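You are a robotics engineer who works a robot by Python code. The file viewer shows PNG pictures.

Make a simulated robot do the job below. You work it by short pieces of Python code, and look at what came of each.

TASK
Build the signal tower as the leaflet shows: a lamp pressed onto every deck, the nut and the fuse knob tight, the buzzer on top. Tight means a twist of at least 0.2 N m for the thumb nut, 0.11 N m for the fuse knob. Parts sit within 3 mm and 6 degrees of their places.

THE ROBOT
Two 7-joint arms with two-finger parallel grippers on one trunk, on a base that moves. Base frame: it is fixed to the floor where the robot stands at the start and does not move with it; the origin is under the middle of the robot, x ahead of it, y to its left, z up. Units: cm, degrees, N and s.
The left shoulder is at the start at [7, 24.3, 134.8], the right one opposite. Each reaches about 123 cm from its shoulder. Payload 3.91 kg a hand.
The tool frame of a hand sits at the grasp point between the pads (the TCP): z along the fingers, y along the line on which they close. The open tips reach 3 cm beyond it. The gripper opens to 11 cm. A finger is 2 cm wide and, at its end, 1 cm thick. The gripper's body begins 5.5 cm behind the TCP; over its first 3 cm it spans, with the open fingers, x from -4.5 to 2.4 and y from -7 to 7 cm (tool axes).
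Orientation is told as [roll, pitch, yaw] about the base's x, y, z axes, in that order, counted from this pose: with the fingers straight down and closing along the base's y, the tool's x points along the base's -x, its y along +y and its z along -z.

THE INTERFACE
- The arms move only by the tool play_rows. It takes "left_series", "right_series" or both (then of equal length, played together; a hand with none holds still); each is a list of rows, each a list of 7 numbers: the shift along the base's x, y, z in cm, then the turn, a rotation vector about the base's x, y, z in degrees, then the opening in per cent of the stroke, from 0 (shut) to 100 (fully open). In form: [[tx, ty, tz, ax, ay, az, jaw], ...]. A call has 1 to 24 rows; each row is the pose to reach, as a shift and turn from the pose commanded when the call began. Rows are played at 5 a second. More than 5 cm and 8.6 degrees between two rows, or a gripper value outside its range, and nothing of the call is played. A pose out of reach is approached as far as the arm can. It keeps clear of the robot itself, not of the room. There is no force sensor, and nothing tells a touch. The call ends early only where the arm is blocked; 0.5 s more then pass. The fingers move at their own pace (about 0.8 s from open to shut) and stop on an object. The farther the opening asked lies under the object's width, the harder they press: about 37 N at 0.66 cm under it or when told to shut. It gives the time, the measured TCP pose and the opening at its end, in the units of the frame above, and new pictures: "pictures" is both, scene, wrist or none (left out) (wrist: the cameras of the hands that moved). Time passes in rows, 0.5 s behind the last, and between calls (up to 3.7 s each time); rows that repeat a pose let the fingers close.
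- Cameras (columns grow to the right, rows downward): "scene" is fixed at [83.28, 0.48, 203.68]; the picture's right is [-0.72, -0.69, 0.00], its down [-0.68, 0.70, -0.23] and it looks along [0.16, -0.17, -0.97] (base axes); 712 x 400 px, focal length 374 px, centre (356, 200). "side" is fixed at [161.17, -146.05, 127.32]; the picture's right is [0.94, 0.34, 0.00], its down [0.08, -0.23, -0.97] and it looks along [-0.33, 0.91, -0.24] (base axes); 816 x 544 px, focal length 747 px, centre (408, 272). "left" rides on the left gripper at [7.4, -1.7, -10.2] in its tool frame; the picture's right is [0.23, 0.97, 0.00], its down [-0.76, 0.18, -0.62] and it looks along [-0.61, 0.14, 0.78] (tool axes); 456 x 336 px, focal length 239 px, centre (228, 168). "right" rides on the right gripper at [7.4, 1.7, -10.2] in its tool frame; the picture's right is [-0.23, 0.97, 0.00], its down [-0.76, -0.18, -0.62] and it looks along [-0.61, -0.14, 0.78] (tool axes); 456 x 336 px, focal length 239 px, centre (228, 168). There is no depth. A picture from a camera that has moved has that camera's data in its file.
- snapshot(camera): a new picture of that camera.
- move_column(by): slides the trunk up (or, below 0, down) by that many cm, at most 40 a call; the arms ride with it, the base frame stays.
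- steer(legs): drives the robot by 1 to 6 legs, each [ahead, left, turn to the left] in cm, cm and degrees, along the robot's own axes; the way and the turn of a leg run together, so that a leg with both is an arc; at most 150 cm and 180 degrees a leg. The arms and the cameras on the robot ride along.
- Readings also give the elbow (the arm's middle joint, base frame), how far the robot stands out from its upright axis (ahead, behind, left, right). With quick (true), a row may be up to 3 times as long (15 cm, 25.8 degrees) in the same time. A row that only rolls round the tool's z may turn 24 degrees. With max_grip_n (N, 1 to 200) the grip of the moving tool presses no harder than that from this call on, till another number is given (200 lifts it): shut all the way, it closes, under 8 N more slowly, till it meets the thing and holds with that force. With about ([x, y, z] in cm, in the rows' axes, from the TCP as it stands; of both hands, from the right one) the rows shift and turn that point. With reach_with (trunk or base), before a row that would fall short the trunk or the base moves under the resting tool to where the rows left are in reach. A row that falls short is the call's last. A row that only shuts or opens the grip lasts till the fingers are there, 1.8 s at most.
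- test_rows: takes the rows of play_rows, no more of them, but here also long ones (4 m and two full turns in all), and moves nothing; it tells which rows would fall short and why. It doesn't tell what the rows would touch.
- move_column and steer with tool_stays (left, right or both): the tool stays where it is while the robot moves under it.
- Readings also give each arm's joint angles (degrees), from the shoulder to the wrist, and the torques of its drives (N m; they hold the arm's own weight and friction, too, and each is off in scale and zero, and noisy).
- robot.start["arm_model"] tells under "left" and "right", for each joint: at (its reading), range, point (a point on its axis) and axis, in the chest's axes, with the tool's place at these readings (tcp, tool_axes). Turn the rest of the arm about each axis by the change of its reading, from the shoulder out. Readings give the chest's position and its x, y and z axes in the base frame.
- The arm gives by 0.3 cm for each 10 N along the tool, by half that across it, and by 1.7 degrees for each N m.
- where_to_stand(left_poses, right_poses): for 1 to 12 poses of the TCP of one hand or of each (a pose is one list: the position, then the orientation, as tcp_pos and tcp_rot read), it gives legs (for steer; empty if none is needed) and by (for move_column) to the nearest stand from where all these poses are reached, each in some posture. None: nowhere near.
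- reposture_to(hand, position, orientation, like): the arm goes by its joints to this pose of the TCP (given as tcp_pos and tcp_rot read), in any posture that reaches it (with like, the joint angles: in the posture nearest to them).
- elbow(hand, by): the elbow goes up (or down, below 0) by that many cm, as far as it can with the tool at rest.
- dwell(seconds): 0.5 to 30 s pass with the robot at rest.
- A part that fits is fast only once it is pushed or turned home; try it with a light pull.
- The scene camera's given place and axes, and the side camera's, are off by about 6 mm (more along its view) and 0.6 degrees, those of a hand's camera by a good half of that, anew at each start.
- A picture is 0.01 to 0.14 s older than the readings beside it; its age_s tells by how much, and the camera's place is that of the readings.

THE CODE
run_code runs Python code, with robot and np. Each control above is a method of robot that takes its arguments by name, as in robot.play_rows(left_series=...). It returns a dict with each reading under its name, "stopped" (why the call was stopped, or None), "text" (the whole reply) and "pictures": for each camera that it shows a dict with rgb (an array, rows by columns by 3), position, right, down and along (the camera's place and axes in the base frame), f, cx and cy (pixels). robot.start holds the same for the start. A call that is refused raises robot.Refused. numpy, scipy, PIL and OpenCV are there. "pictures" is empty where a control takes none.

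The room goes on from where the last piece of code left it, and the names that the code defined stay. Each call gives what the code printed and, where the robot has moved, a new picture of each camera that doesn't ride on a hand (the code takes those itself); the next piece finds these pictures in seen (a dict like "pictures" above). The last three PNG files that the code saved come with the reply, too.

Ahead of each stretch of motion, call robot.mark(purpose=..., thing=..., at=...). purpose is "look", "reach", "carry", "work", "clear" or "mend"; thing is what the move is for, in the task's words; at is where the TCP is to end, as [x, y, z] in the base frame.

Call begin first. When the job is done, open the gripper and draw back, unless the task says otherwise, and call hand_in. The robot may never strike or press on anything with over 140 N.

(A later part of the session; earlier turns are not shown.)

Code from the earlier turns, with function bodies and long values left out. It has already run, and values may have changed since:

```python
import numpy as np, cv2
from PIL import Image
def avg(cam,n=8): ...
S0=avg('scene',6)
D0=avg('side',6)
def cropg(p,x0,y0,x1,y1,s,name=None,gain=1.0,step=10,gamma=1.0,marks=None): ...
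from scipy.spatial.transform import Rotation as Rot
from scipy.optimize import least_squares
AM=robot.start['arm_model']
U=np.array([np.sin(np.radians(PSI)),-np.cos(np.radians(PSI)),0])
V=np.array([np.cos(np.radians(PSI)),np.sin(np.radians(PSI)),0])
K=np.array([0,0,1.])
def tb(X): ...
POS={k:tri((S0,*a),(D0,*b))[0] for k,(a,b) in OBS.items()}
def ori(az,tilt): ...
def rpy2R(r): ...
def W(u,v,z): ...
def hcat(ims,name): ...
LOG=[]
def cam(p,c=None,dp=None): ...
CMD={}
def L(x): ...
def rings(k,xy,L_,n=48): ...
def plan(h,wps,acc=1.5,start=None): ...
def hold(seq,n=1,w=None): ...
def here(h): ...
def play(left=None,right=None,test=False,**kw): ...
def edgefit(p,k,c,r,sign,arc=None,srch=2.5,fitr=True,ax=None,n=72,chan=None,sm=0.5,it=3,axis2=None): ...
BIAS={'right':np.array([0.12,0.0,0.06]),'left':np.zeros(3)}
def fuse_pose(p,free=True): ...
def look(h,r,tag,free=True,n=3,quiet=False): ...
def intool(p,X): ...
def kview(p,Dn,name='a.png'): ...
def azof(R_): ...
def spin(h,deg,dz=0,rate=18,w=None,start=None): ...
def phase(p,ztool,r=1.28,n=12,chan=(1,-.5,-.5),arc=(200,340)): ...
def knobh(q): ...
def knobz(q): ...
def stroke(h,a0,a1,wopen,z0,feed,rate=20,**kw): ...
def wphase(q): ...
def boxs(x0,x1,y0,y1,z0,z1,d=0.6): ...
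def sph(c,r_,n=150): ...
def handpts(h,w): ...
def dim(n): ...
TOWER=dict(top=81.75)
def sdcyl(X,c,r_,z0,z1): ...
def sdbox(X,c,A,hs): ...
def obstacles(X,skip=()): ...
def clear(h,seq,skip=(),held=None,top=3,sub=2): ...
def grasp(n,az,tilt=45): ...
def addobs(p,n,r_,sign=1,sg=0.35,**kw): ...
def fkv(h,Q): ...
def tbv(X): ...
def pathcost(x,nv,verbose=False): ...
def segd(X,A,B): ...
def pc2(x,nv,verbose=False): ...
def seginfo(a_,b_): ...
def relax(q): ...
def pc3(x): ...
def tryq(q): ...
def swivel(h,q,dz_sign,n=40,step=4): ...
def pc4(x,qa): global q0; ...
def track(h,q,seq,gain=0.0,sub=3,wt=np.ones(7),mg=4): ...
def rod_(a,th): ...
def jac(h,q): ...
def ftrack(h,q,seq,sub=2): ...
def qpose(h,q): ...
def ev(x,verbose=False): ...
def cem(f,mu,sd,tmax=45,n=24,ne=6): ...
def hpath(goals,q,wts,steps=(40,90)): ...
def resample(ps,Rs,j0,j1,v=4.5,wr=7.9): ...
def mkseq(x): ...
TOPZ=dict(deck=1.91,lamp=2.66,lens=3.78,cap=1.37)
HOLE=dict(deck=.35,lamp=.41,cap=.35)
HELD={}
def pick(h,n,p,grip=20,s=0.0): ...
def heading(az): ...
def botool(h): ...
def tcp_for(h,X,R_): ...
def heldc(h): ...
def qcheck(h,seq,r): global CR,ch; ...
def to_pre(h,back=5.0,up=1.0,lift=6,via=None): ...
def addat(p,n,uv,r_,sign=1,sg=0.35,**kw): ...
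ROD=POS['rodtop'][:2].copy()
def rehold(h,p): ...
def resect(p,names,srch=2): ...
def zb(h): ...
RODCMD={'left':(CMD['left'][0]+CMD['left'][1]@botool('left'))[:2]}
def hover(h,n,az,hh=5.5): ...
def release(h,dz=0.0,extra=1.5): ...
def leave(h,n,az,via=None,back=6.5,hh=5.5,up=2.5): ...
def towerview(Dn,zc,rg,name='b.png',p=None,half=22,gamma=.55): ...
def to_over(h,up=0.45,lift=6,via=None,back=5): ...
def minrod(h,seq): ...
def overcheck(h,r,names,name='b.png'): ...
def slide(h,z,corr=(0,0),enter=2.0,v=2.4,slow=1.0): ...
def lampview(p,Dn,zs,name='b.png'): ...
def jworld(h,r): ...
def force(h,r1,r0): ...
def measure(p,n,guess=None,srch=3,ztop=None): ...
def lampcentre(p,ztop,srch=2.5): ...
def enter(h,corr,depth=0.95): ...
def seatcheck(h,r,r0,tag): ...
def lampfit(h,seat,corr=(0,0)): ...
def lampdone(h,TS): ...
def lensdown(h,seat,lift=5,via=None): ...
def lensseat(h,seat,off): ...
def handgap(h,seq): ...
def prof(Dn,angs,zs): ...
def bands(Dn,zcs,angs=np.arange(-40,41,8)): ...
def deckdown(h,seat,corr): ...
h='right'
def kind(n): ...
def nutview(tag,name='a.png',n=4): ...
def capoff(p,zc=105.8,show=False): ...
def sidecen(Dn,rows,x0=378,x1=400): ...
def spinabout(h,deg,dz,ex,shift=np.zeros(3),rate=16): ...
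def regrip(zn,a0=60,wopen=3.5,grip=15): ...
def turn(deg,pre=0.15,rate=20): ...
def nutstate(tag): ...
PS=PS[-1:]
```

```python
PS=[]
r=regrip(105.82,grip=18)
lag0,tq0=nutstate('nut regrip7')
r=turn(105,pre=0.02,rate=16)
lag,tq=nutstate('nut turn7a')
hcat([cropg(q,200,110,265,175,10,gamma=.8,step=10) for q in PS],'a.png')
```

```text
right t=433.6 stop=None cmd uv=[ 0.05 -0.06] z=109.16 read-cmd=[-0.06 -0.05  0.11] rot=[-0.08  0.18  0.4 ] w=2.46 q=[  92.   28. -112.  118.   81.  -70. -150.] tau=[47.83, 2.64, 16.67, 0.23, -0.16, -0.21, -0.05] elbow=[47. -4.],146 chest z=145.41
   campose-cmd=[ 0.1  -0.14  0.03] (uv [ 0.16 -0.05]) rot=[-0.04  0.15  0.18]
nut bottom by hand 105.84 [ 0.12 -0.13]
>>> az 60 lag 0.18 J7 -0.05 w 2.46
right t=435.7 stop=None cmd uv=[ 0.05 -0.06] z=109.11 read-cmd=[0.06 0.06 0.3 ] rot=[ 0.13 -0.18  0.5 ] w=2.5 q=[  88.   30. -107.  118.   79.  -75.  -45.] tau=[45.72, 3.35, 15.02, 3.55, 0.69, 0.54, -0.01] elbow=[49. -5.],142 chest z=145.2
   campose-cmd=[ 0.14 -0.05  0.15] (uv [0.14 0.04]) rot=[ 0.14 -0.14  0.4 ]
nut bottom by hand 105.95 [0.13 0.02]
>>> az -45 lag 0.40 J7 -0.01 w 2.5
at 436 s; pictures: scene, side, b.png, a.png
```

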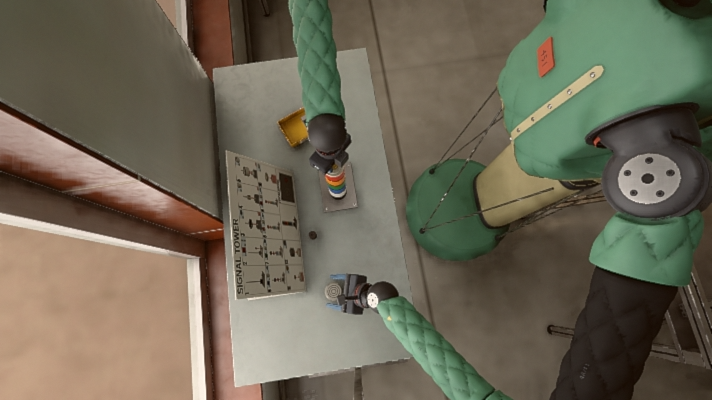

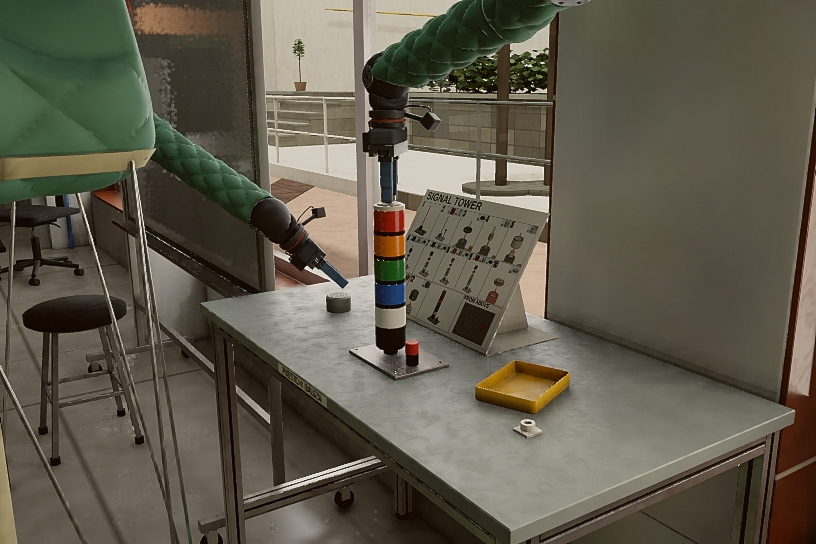

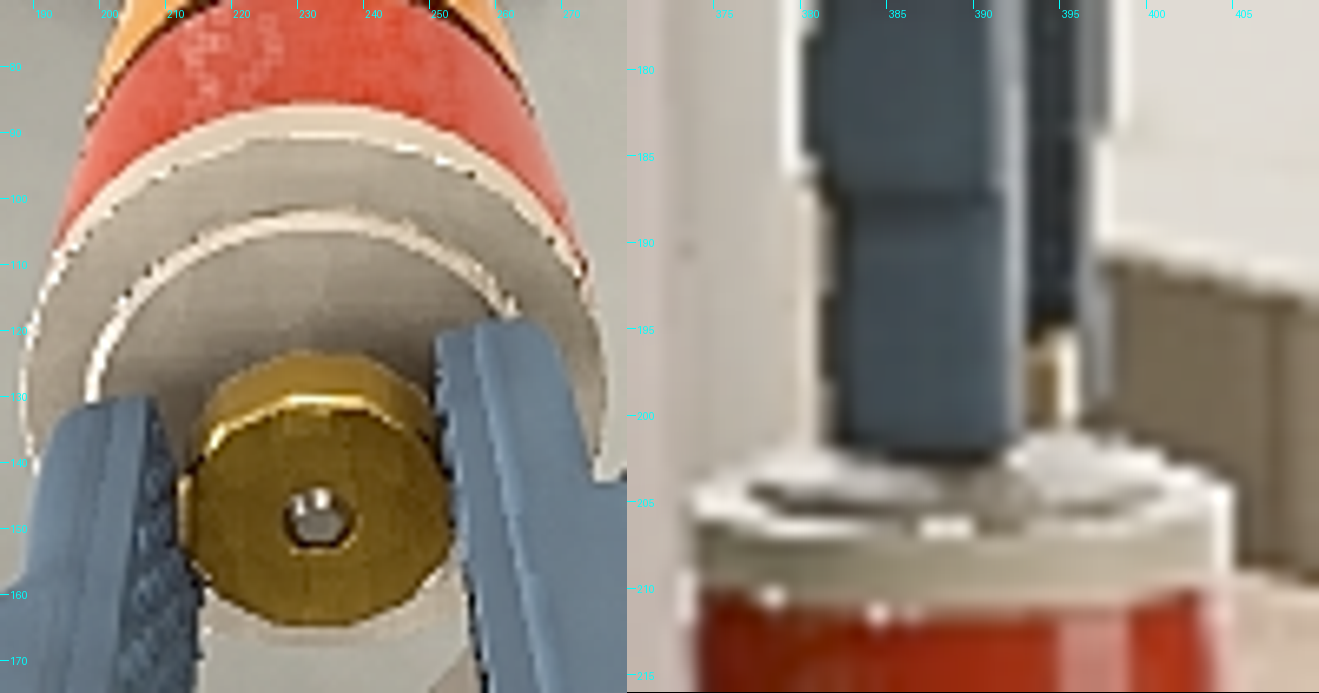

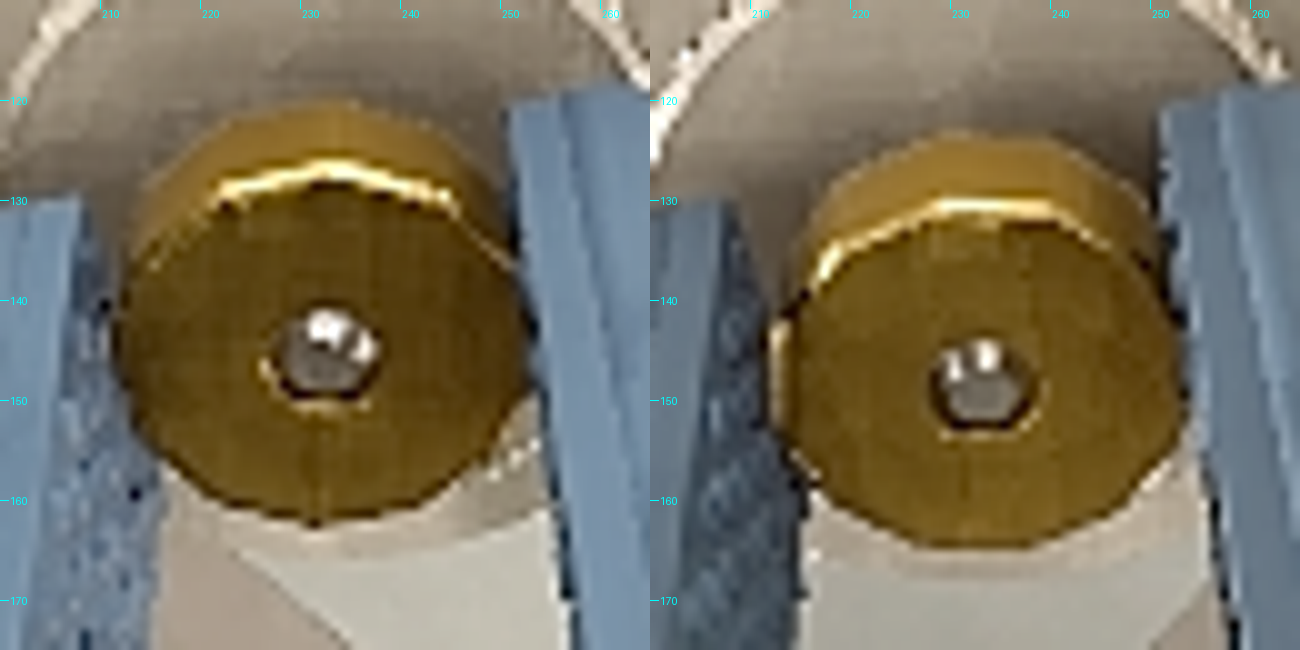

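```python
PS=PS[-1:]
seq=hold(here(h),1)+spin(h,-22,0,rate=6)
r=play(right=seq,max_grip_n=26)
lag,tq=nutstate('nut tight');pT=look(h,r,'nut tight',free=False,n=8,quiet=True);rT=r
hcat([cropg(q,200,110,265,175,10,gamma=.8,step=10) for q in PS],'a.png')
print([round(robot.snapshot(camera='right').get('right_joint torques',[0]*7)[6],2) for i in range(12)])
```

```text
right t=437.4 stop=None cmd uv=[ 0.05 -0.06] z=109.11 read-cmd=[0.03 0.04 0.29] rot=[-0.19  0.05  0.5 ] w=2.49 q=[  86.   30. -105.  118.   79.  -77.  -24.] tau=[47.01, 0.35, 15.25, 3.07, 0.33, 0.42, 0.19] elbow=[48. -5.],141 chest z=145.19
   campose-cmd=[0.16 0.02 0.09] (uv [0.11 0.12]) rot=[-0.18  0.08  0.56]
nut bottom by hand 105.91 [0.11 0.01]
>>> az -67 lag 0.56 J7 0.19 w 2.49
[0, 0, 0, 0, 0, 0, 0, 0, 0, 0, 0, 0]
at 437 s; pictures: scene, side, b.png, a.png
```

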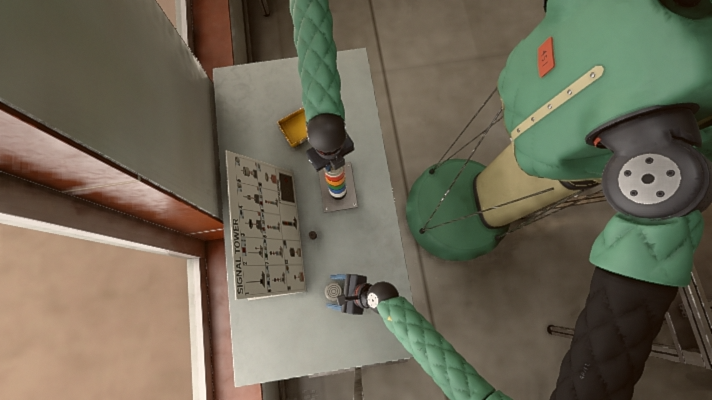

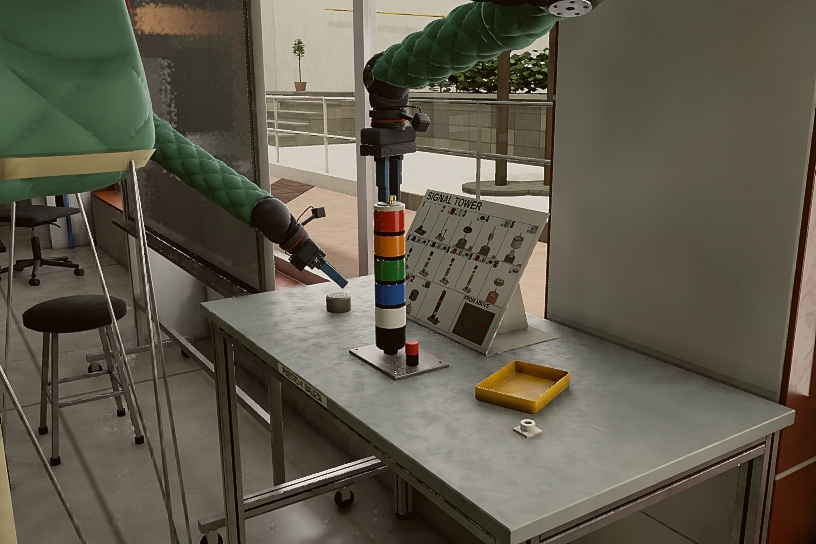

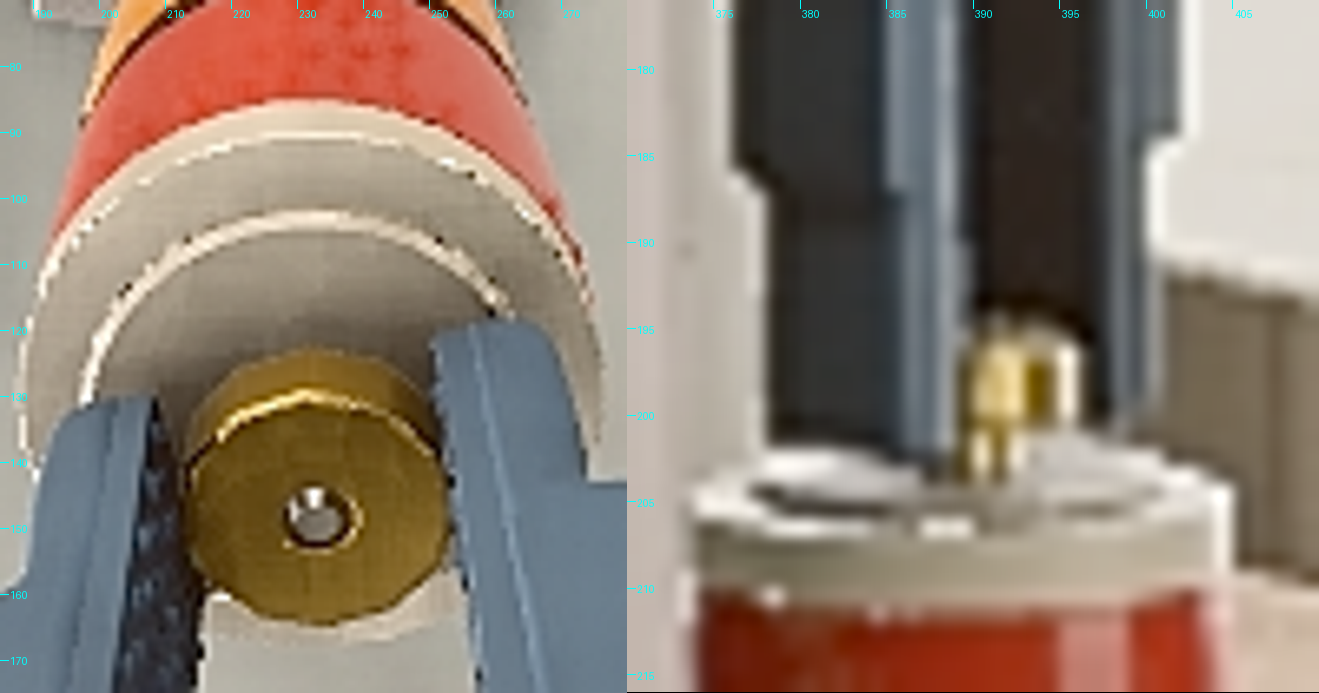

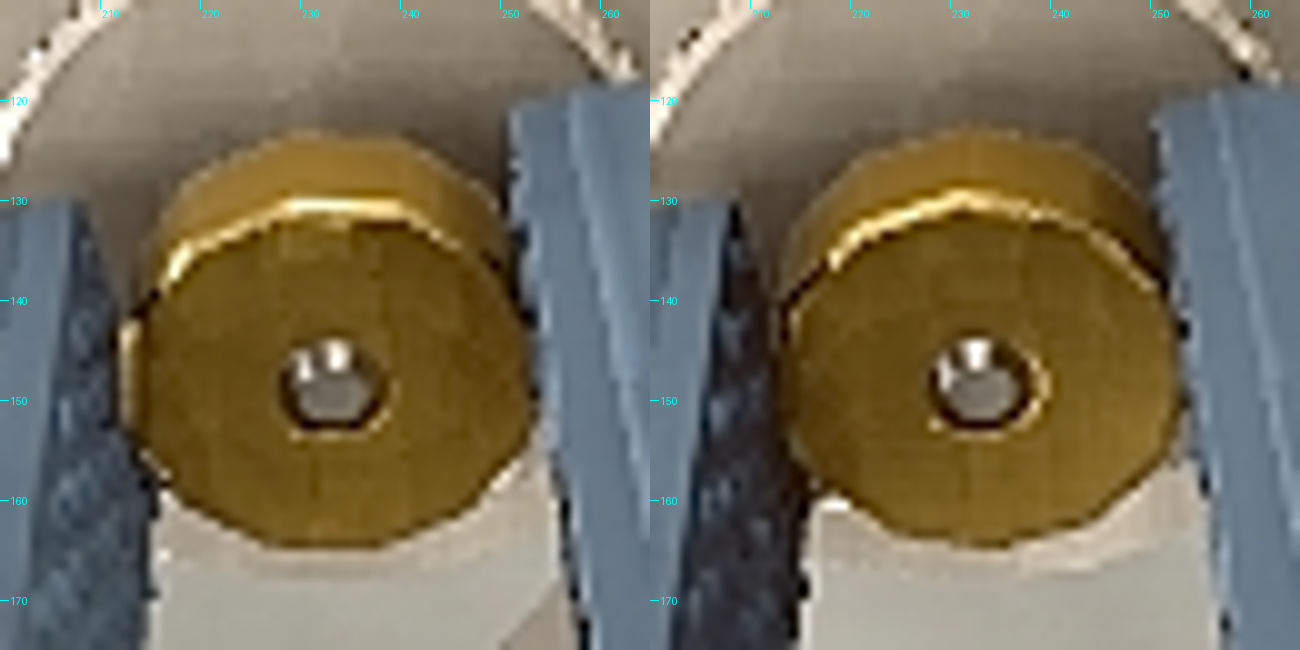

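```python
robot.mark(purpose='clear',thing='thumb nut',at=L(CMD[h][0]+K*5))
r=play(right=hold(here(h),1,w=4.2)[1:])
pF=look(h,r,'nut free',free=False,n=8)
import cv2
def flow(pa,pb):
    a=cv2.cvtColor(pa['rgb'].astype(np.uint8),cv2.COLOR_RGB2GRAY);b=cv2.cvtColor(pb['rgb'].astype(np.uint8),cv2.COLOR_RGB2GRAY)
    m=np.zeros_like(a);m[5:185,5:170]=1;m[5:185,295:451]=1;m[5:75,170:295]=1
    c=cv2.goodFeaturesToTrack(a,300,0.01,5,mask=m);d,st,er=cv2.calcOpticalFlowPyrLK(a,b,c,None,winSize=(13,13),maxLevel=2)
    ok=st[:,0]==1;return c[ok,0]+.5,d[ok,0]+.5
c0,c1=flow(pT,pF)
ims=cropg(pF,0,0,456,336,2.5,gamma=.9,step=50)
from PIL import ImageDraw
im=ims if hasattr(ims,'size') and not isinstance(ims,np.ndarray) else Image.fromarray(ims)
dr=ImageDraw.Draw(im)
for a_,b_ in zip(c0,c1): dr.line([tuple(a_*2.5),tuple((a_+(b_-a_)*10)*2.5)],fill=(255,0,255))
im.save('a.png');print(len(c0))
```

```text
right t=438.0 stop=None cmd uv=[ 0.05 -0.06] z=109.11 read-cmd=[-0.09  0.01 -0.08] rot=[-0.19  0.05 -0.1 ] w=4.17 q=[  86.   30. -105.  118.   79.  -77.  -24.] tau=[46.77, 4.04, 15.05, 3.71, 0.48, -0.04, 0.09] elbow=[49. -5.],141 chest z=145.21
   campose-cmd=[0.27 0.04 0.21] (uv [0.19 0.2 ]) rot=[-0.36  0.11  0.14]
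300
at 438 s; pictures: scene, side, a.png
```

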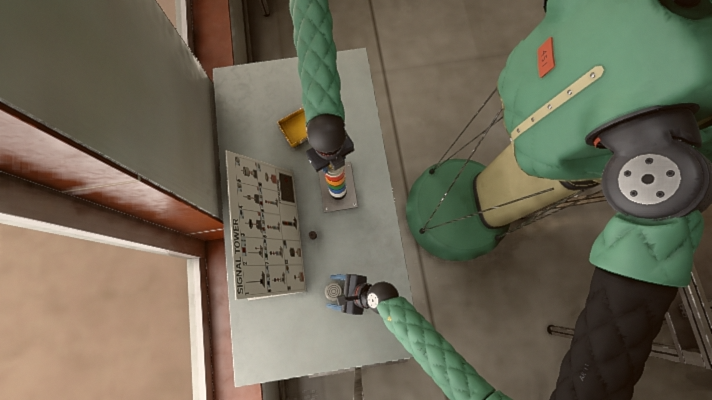

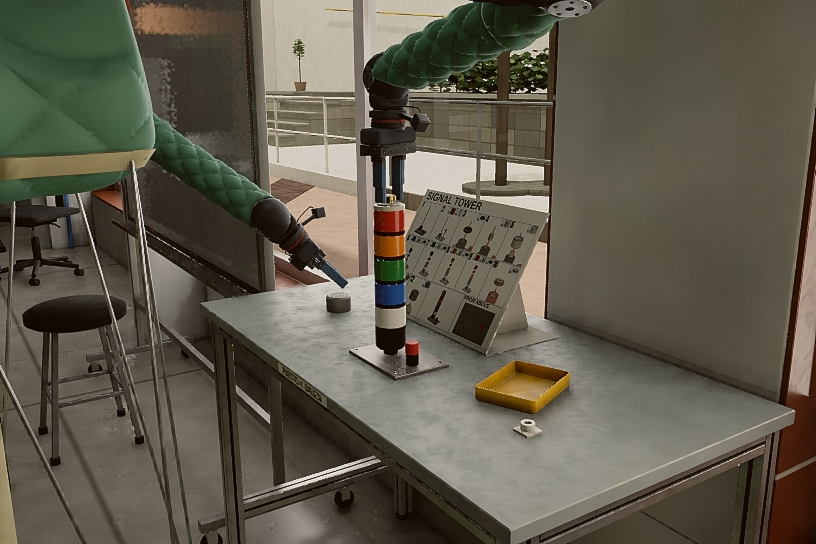

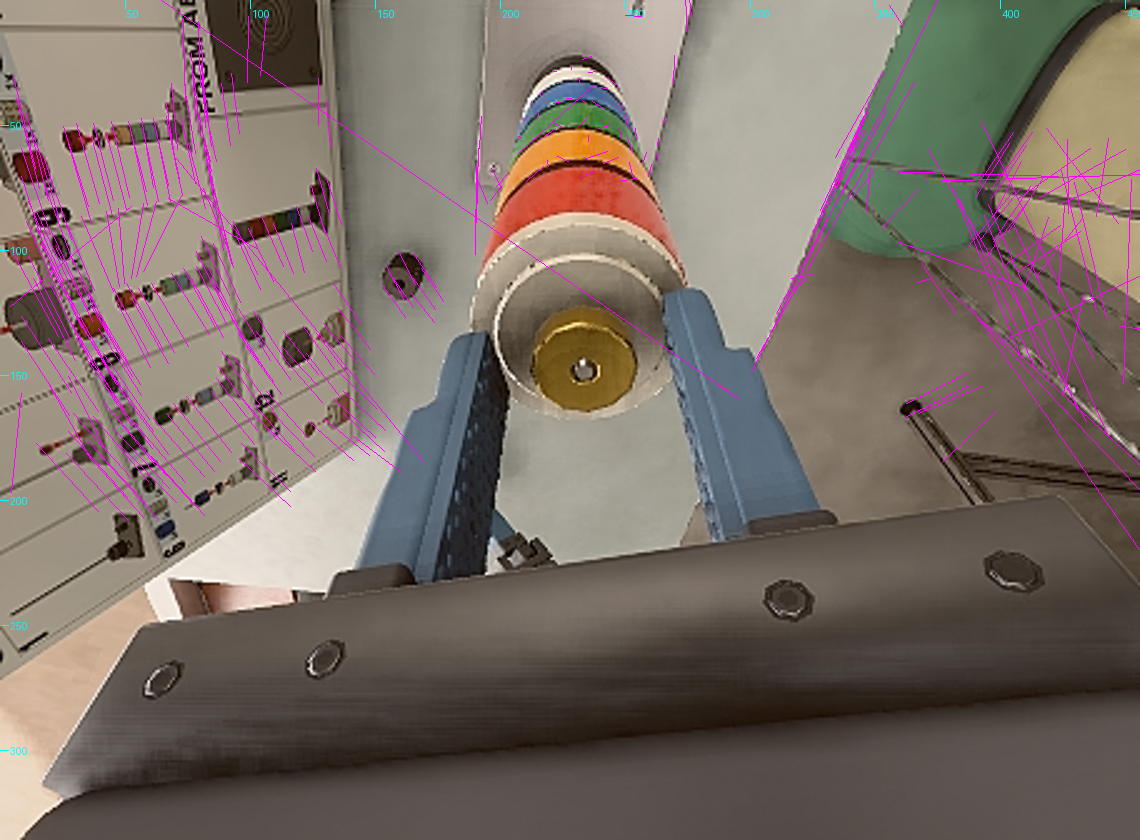

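```python
k=cam(pT)
good=(c0[:,0]<135)&(np.linalg.norm(c1-c0,axis=1)<4)
def rays(p_,uv):
    d=np.outer((uv[:,0]-p_['cx'])/p_['f'],p_['right'])+np.outer((uv[:,1]-p_['cy'])/p_['f'],p_['down'])+np.array(p_['along']);return d/np.linalg.norm(d,axis=1)[:,None]
good=((c0[:,0]<135)|((c0[:,0]>350)&(c0[:,1]>150))|((c0[:,0]>190)&(c0[:,0]<270)&(c0[:,1]<20)))&(np.linalg.norm(c1-c0,axis=1)<4)
A_,B_=rays(pT,c0[good]),rays(pT,c1[good])
s=least_squares(lambda x:(Rot.from_rotvec(np.radians(x)).apply(A_)-B_).ravel()*239,np.zeros(3),loss='soft_l1',f_scale=.2);print('scene turned by',s.x,'-> %.2f N m'%(abs(s.x[2])/1.7))
h='right';HELD.pop(h,None);t,Rt=CMD[h];TOWER['top']=105.8
seq=plan(h,[dict(p=t+K*5,v=2.5,b=2.5),dict(p=W(26,5,117),R=ori(-40,0),w=6)])
print(clear(h,seq),qcheck(h,seq,r))
robot.mark(purpose='clear',thing='thumb nut',at=L(seq[-1][0]))
r=play(right=seq)
h='left';pL=look(h,r,'buzzer hover',n=6)
for r_,sg in ((2.0,1),(1.82,-1),(1.4,1),(1.22,-1),(.8,1)):
    o=edgefit(pL,cam(pL),POS['buzzer'],r_,sg,srch=1.6);print(r_,tb(o['c']),'%.3f %.2f'%(o['r'],o['rms']))
Dn=avg('side',8)
hcat([cropg(Dn,366,185,412,235,13,gamma=.7,step=10),cropg(Dn,315,275,365,325,13,gamma=.7,step=10)],'a.png')
```

```text
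scene turned by [ 0.19 -0.03  0.75] -> 0.44 N m
[('tower', (0.83, 0)), ('rod', (1.71, 0)), ('leaflet', (25.21, 0))] 10 rows end q [  93.   57. -105.  119.   86.  -78.  -78.] margin [77. 54. 42. 24. 78. 37. 94.] |J6|min 76 dq 9 elbow [ 67. -21. 147.]
left t=441.5 stop=None cmd uv=[-33.28   4.43] z=85.05 read-cmd=[ 0.15 -0.1   0.04] rot=[-0.18  0.12 -0.17] w=7.62 q=[  40.   63.  -86.  110.    0.  -36. -103.] tau=[30.34, 21.85, 8.4, 7.14, -0.62, -0.55, 0.06] elbow=[-70. -36.],125 chest z=145.65
   campose-cmd=[ 0.02  0.01 -0.09] (uv [0.01 0.02]) rot=[-0.15  0.13 -0.26]
2.0 [-32.98   5.78] 2.000 0.17
1.82 [-32.98   5.78] 1.809 0.14
1.4 [-32.97   5.78] 1.399 0.15
1.22 [-32.98   5.78] 1.205 0.15
0.8 [-32.98   5.78] 0.796 0.15
at 442 s; pictures: scene, side, a.png
```

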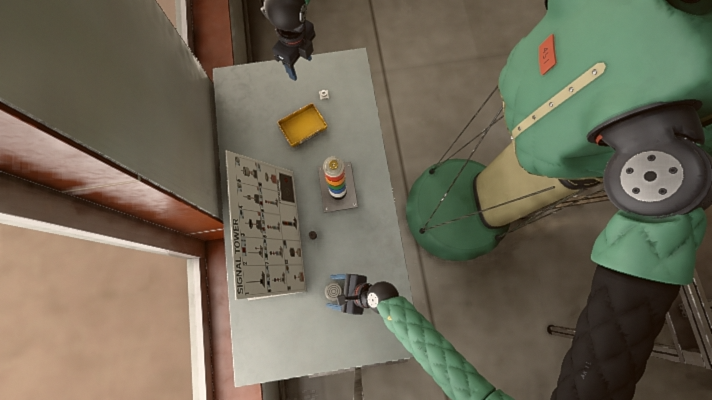

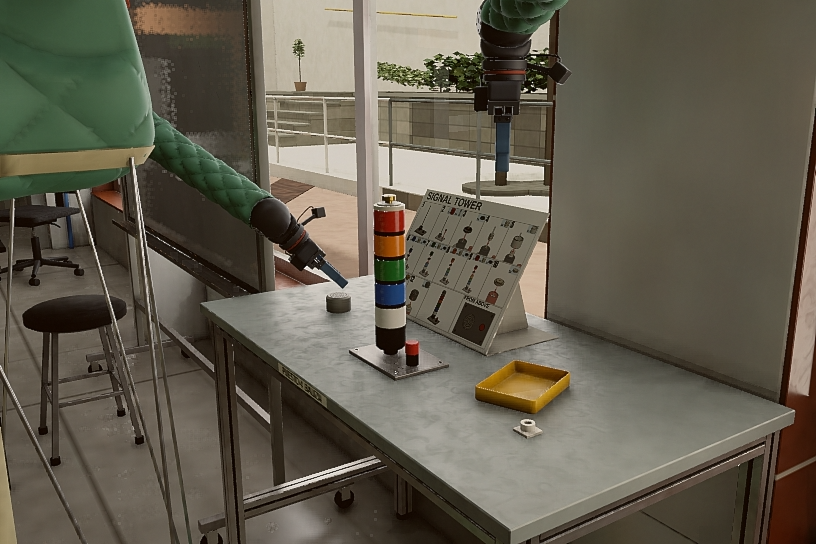

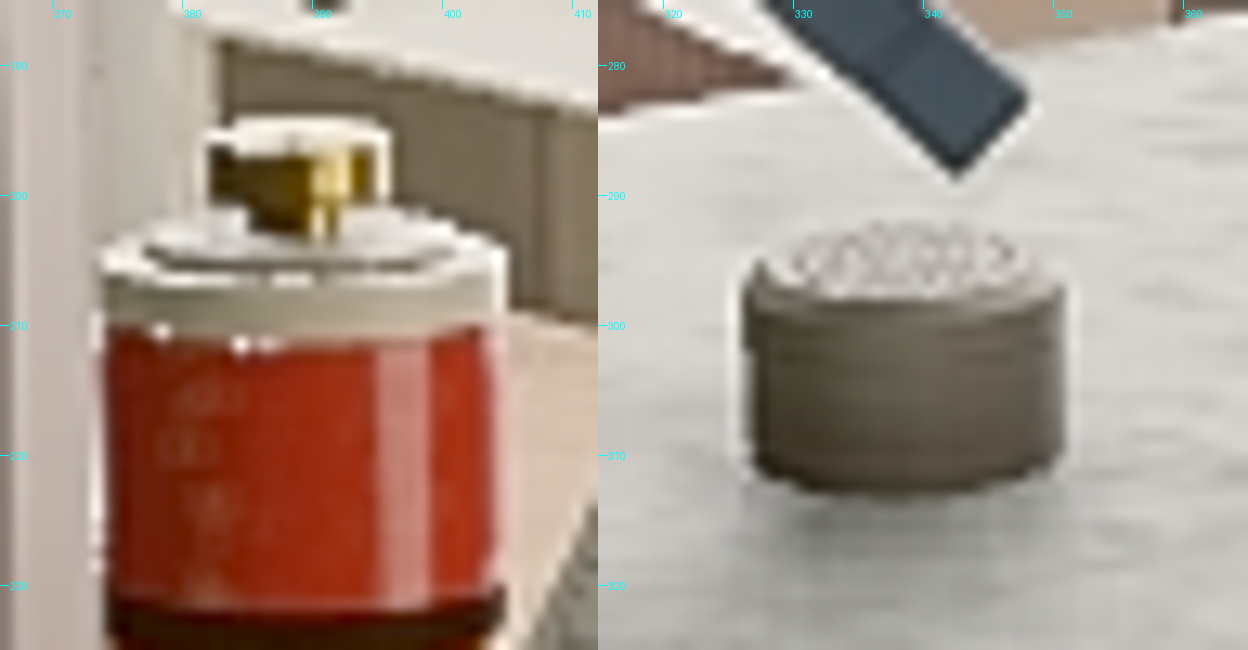

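```python
HOLE['buzzer']=2.0;TOPZ['buzzer']=3.52
robot.mark(purpose='reach',thing='buzzer',at=L(grasp('buzzer',-15)[0]))
r,p,o=pick(h,'buzzer',pL,grip=30)
assert o['rms']<0.4 and 5.3<r['left_width']<6
seq=to_over(h,up=0.6,lift=5,via=[dict(p=W(-16,-4,106),R=ori(-21,45),b=9)],back=6)
c=clear(h,seq,held=heldc(h),skip=('rod','table'));print(c,'rod',minrod(h,seq),qcheck(h,seq,r),handgap(h,seq))
c_,rr,hh=heldc(h)
for s in seq[-8:]: b_=s[0]+s[1]@c_;print(tb(b_),round(b_[2],2))
```

```text
seen buzzer [-32.98   5.78] map [-32.94   5.78] r 2.00 rms 0.17
[('leaflet', (8.13, 4)), ('prop', (8.62, 4)), ('dead', (14.0, 4))]
left t=443.9 stop=None cmd uv=[-33.38   4.42] z=79.65 read-cmd=[ 0.15 -0.05 -0.03] rot=[ 0.  -0.  -0.2] w=5.72 q=[  36.   60.  -84.  104.   -5.  -33. -100.] tau=[32.01, 22.41, 6.62, 7.54, -0.58, -0.43, -0.1] elbow=[-69. -36.],122 chest z=145.65
   campose-cmd=[-0.03 -0.07  0.05] (uv [ 0.02 -0.07]) rot=[-0.06  0.08 -0.28]
in tool [0.91 0.01 1.19] rel corner (fwd,left,up) [ 0.08 -0.01  2.63] uv [237.24 134.84] rms 0.12
[('tower', (1.95, 16)), ('leaflet', (5.91, 0)), ('prop', (6.35, 0))] rod 1.47 17 rows end q [  57.   40.  -84.  133.   20.  -76. -112.] margin [103.  63.  61.   4. 144.  36.  60.] |J6|min 34 dq 5 elbow [-56. -17. 122.] 19.9
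[-13.25  -2.94] 103.08
[-9.42 -3.93] 105.38
[-5.56 -4.78] 107.37
[-2.74 -4.58] 108.58
[-1.21 -2.7 ] 108.74
[-0.29 -0.72] 108.6
[ 0.03 -0.03] 108.27
[ 0.04 -0.02] 107.74
at 444 s; pictures: scene, side
```

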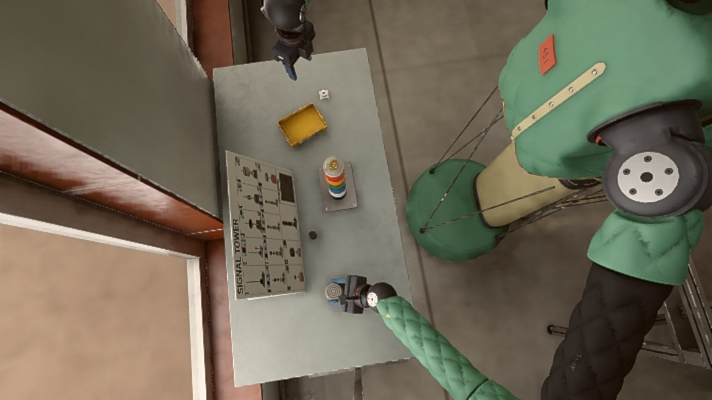

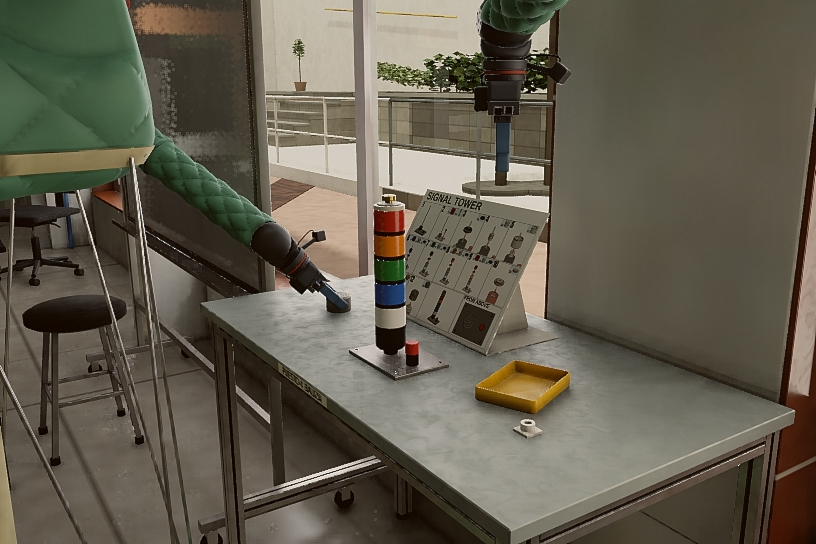

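```python
seatB=105.48
R_=ori(-25,45);t,Rt=CMD[h];hd=heading(-25)
ov_=tcp_for(h,np.r_[RODCMD[h]+(U*-0.02+V*0.05)[:2],107.8-BIAS[h][2]],R_)
seq=plan(h,[dict(p=t+K*1.0,v=1.0),dict(p=t+K*7,b=5,v=3.5),dict(p=W(-16,-4,106.5),R=ori(-21,45),b=9),dict(p=ov_-hd*6+K*1.3,R=R_,b=3.5),dict(p=ov_+K*0.9,v=2.5,b=.6),dict(p=ov_-K*1.5,v=.55)])
print(clear(h,seq,held=heldc(h),skip=('rod','table')),qcheck(h,seq,r))
robot.mark(purpose='carry',thing='buzzer',at=L(tcp_for(h,np.r_[ROD,seatB],R_)))
r=play(left=seq);r0=r
p=look(h,r,'buzzer low',n=6);o=rehold(h,p);t,Rt=p['pose'];b_=t+Rt@botool(h);Dn=avg('side',8)
dp=resect(p,['dead']);print('bottom',tb(b_),b_[2],'by landmark',tb(b_+dp[:3]))
hcat([cropg(p,165,65,305,205,5,gamma=.9,step=10,marks=rings(cam(p),b_[:2],[(2.9,104.7),(2.9,100.9),(2.9,96.3)],48)),cropg(Dn,366,176,412,222,15,gamma=.7,step=5,marks=rings(cam(D0),b_,[(2.9,b_[2])],16))],'a.png')
```

```text
[('tower', (0.48, 19)), ('leaflet', (5.91, 0)), ('prop', (6.35, 0))] 20 rows end q [  56.   40.  -84.  132.   18.  -75. -112.] margin [103.  63.  61.   4. 144.  36.  60.] |J6|min 34 dq 5 elbow [-56. -18. 121.]
left t=448.9 stop=None cmd uv=[-0.62 -1.32] z=109.99 read-cmd=[ 0.07  0.04 -0.07] rot=[-0.13 -0.07  0.26] w=5.72 q=[  56.   41.  -85.  134.   18.  -76. -111.] tau=[38.99, 4.04, 8.25, 7.65, -1.19, -0.27, -0.04] elbow=[-56. -18.],121 chest z=145.37
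   campose-cmd=[-0.07  0.09  0.1 ] (uv [-0.11  0.03]) rot=[-0.09 -0.02  0.1 ]
held uv now [237.26 134.71] at grip [237.24 134.84] rms 0.12 w 5.72
resect 1 [ 0.05  0.01  0.    0.   -0.01 -0.  ] [ 0.  -0.1]
bottom [-0.01  0.05] 106.2937539461509 by landmark [0.02 0.09]
at 449 s; pictures: scene, side, a.png
```

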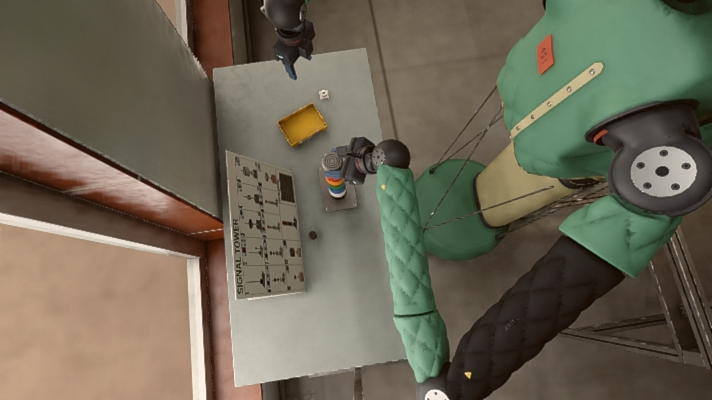

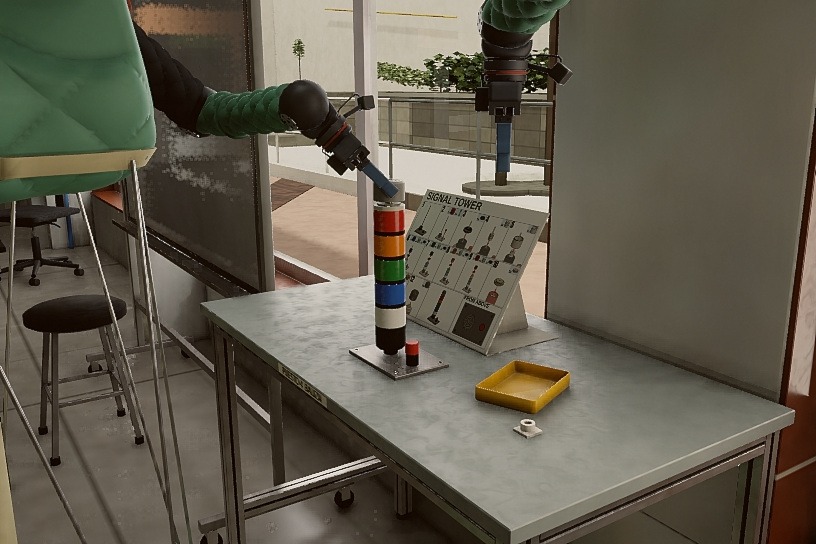

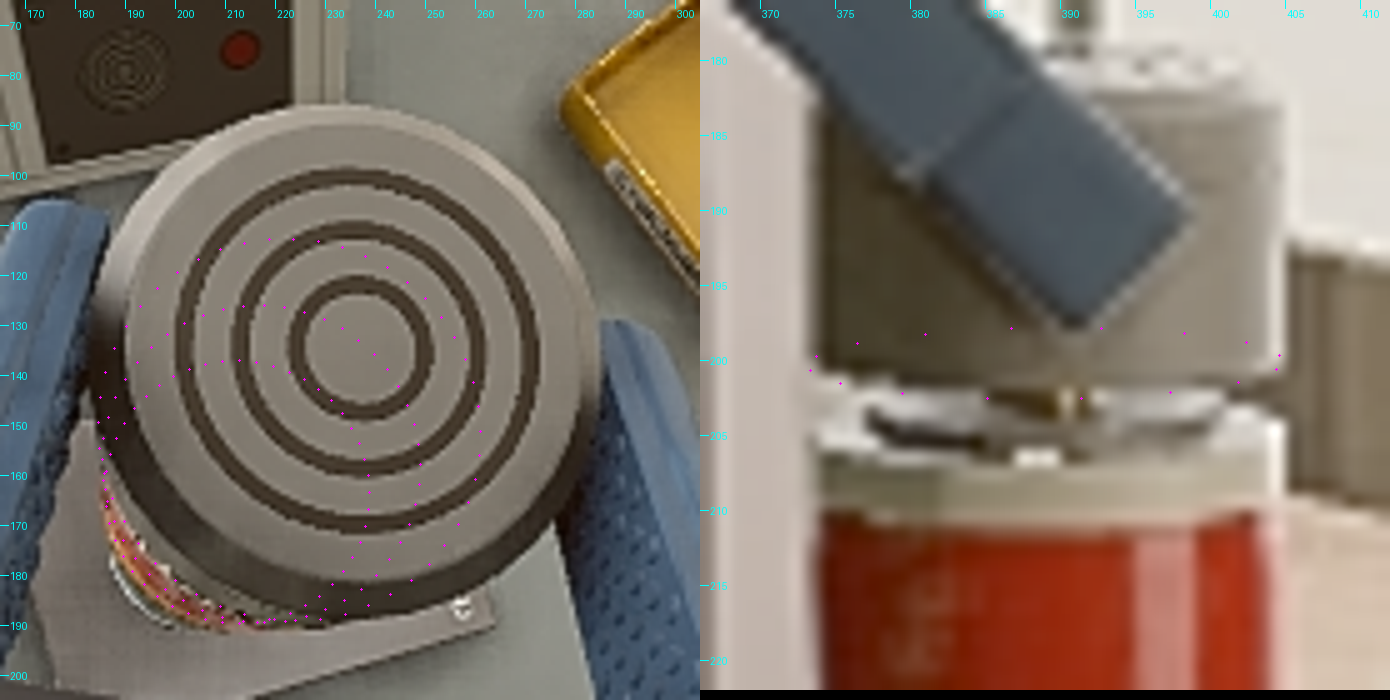

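```python
robot.mark(purpose='work',thing='buzzer',at=L(tcp_for(h,np.r_[ROD,seatB],R_)))
t=CMD[h][0]-V*0.01;TS=t-K*(zb(h)-seatB)
r=play(left=hold(plan(h,[dict(p=TS,v=.3,b=.1),dict(p=TS-K*0.8+hd*0.09,v=.3)],acc=1.0),1));rP=r
pP,z=seatcheck(h,r,r0,'buzzer press');DP=avg('side',8)
hcat([cropg(pP,165,65,305,205,5,gamma=.9,step=10),cropg(DP,366,176,412,222,15,gamma=.7,step=5)],'a.png')
```

```text
left t=450.4 stop=None cmd uv=[-0.58 -1.25] z=108.37 read-cmd=[-0.13 -0.15  0.83] rot=[ 0.09 -0.63  0.09] w=5.72 q=[  55.   41.  -85.  133.   16.  -75. -111.] tau=[26.64, 7.56, -2.7, 3.35, 2.01, -1.59, 0.03] elbow=[-57. -18.],121 chest z=145.42
   campose-cmd=[-0.2  -0.02  0.79] (uv [-0.15 -0.13]) rot=[ 0.15 -0.53  0.12]
part bottom 105.48 shift px [ 0.06 -0.28] force [ 2.73  4.95 20.17]
at 450 s; pictures: scene, side, a.png
```

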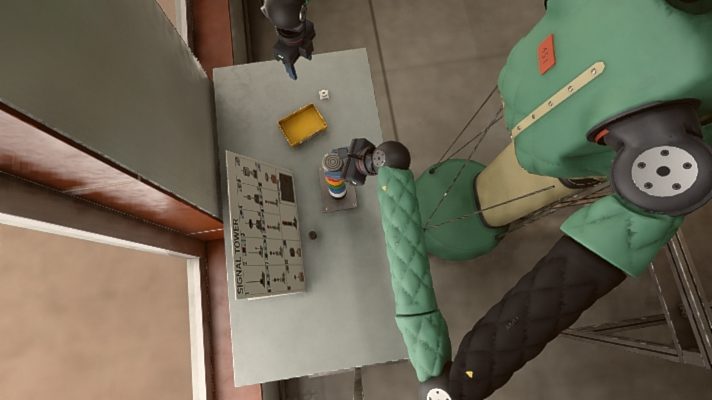

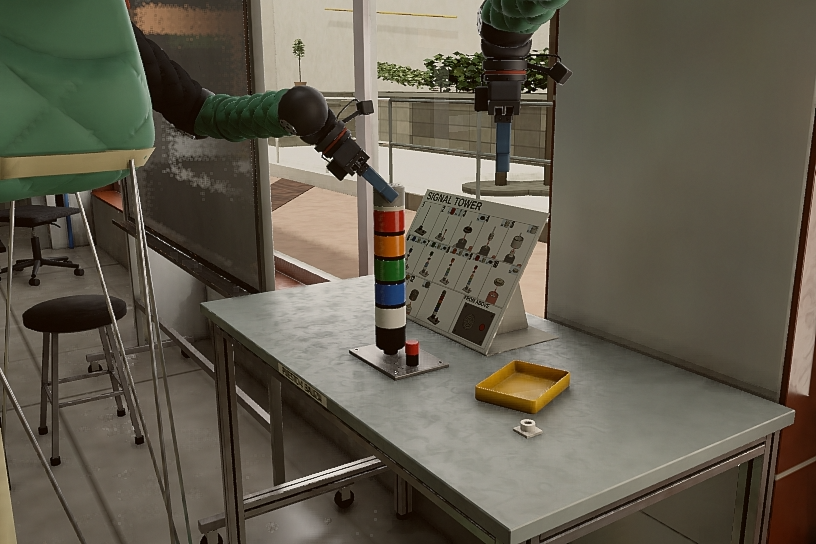

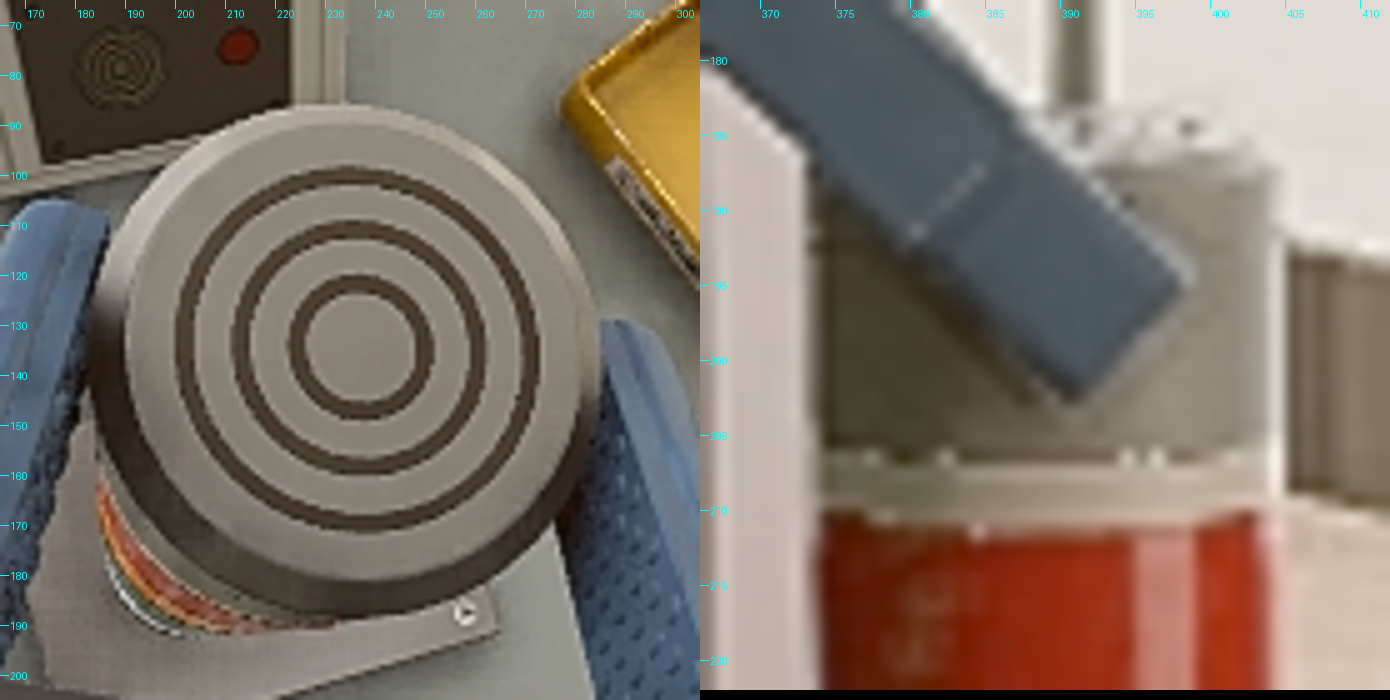

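```python
r=play(left=plan(h,[dict(p=TS+K*0.25,v=.4)]))
pQ,z=seatcheck(h,r,r0,'buzzer pull');DQ=avg('side',8)
hcat([cropg(q,366,180,412,220,15,gamma=.7,step=5) for q in(DP,DQ)],'a.png')
```

```text
left t=451.2 stop=None cmd uv=[-0.62 -1.33] z=109.42 read-cmd=[-0.04 -0.1  -0.21] rot=[-0.06 -0.49  0.12] w=5.72 q=[  55.   41.  -85.  133.   16.  -76. -111.] tau=[40.82, 8.18, 10.53, 7.91, -1.37, -1.36, 0.06] elbow=[-56. -18.],121 chest z=145.34
   campose-cmd=[-0.07 -0.18 -0.1 ] (uv [ 0.05 -0.18]) rot=[ 0.02 -0.39  0.11]
part bottom 105.56 shift px [ 0.1  -0.26] force [ 7.67  1.32 -4.2 ]
at 451 s; pictures: scene, side, a.png
```

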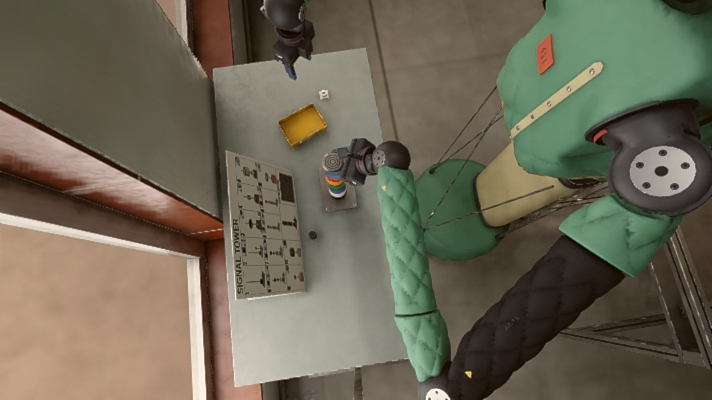

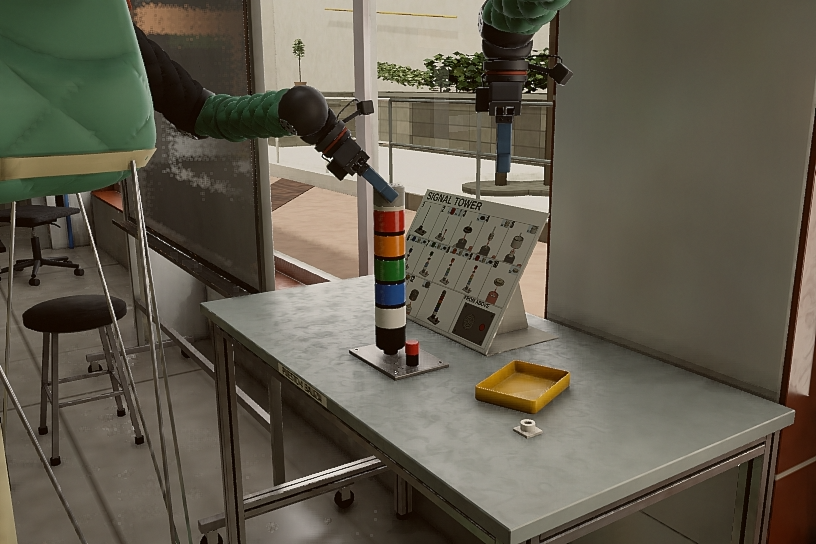

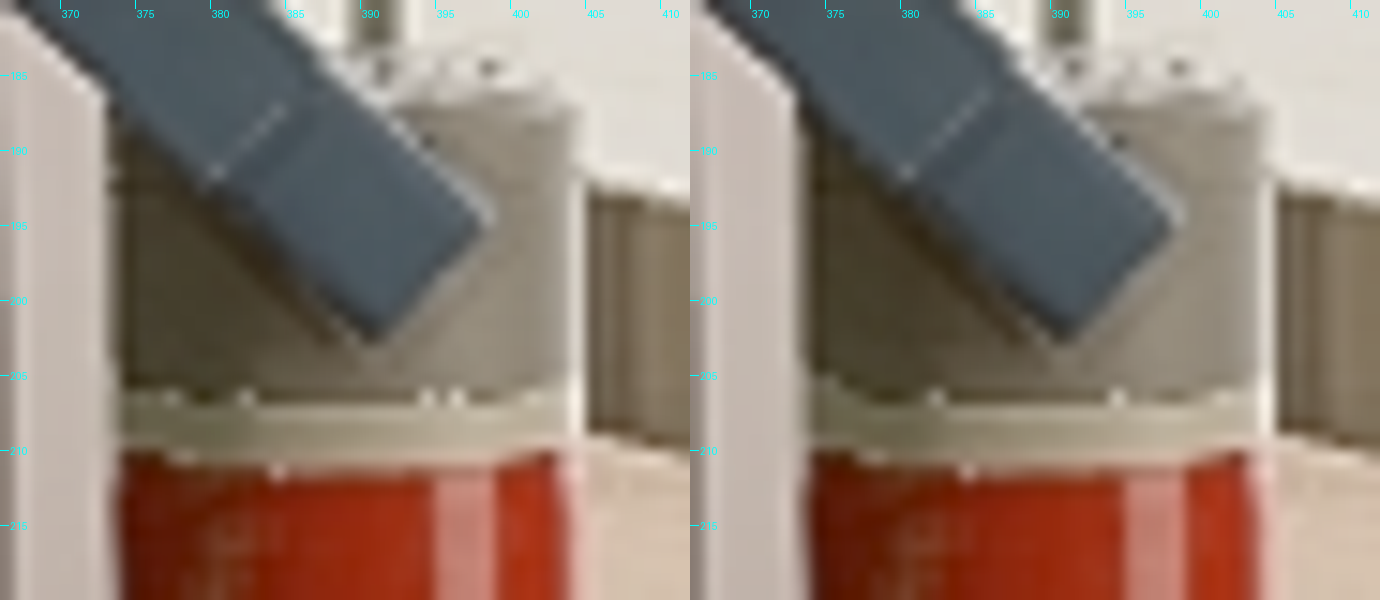

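```python
t,Rt=CMD[h];end=W(-22,-12,112)
robot.mark(purpose='clear',thing='buzzer',at=L(end))
r=play(left=[(TS,Rt,0.),(TS,Rt,7.6/.11)]);HELD.pop(h);TOWER['top']=109.0
seq=plan(h,[dict(p=TS-hd*7+K*2.5,b=3,v=3),dict(p=end)])
c=clear(h,seq);print(c,qcheck(h,seq,r));assert c[0][1][0]>0.7
r=play(left=seq);print(r['stopped'],r['left_width'],r['right_width'])
Dn=avg('side',8);Sn=avg('scene',6)
bands(Dn,(86.6,91.2,95.8,100.4))
hcat([cropg(Dn,345,175,455,385,4.5,gamma=.7,step=20),cropg(Dn,395,180,555,360,5.25,gamma=.7,step=20)],'a.png')
hcat([cropg(S0,200,40,440,390,2.6,gamma=.8,step=40),cropg(Sn,200,40,440,390,2.6,gamma=.8,step=40)],'b.png')
```

```text
[('tower', (1.0, 0)), ('rod', (3.48, 0)), ('knob', (25.69, 0))] 9 rows end q [  52.   73.  -86.  148.   16.  -58. -114.] margin [114.  64.  61.  -4. 146.  37.  58.] |J6|min 58 dq 7 elbow [-75. -39. 134.]
None 7.59 5.96
band 85.80..87.30  thick 1.50  levels 59 56 68
band 90.34..91.36  thick 1.02  levels 67 67 73
band 96.58..96.90  thick 0.32  levels 86 77 79
band 100.94..101.64  thick 0.70  levels 79 60 60
at 454 s; pictures: scene, side, a.png, b.png
```

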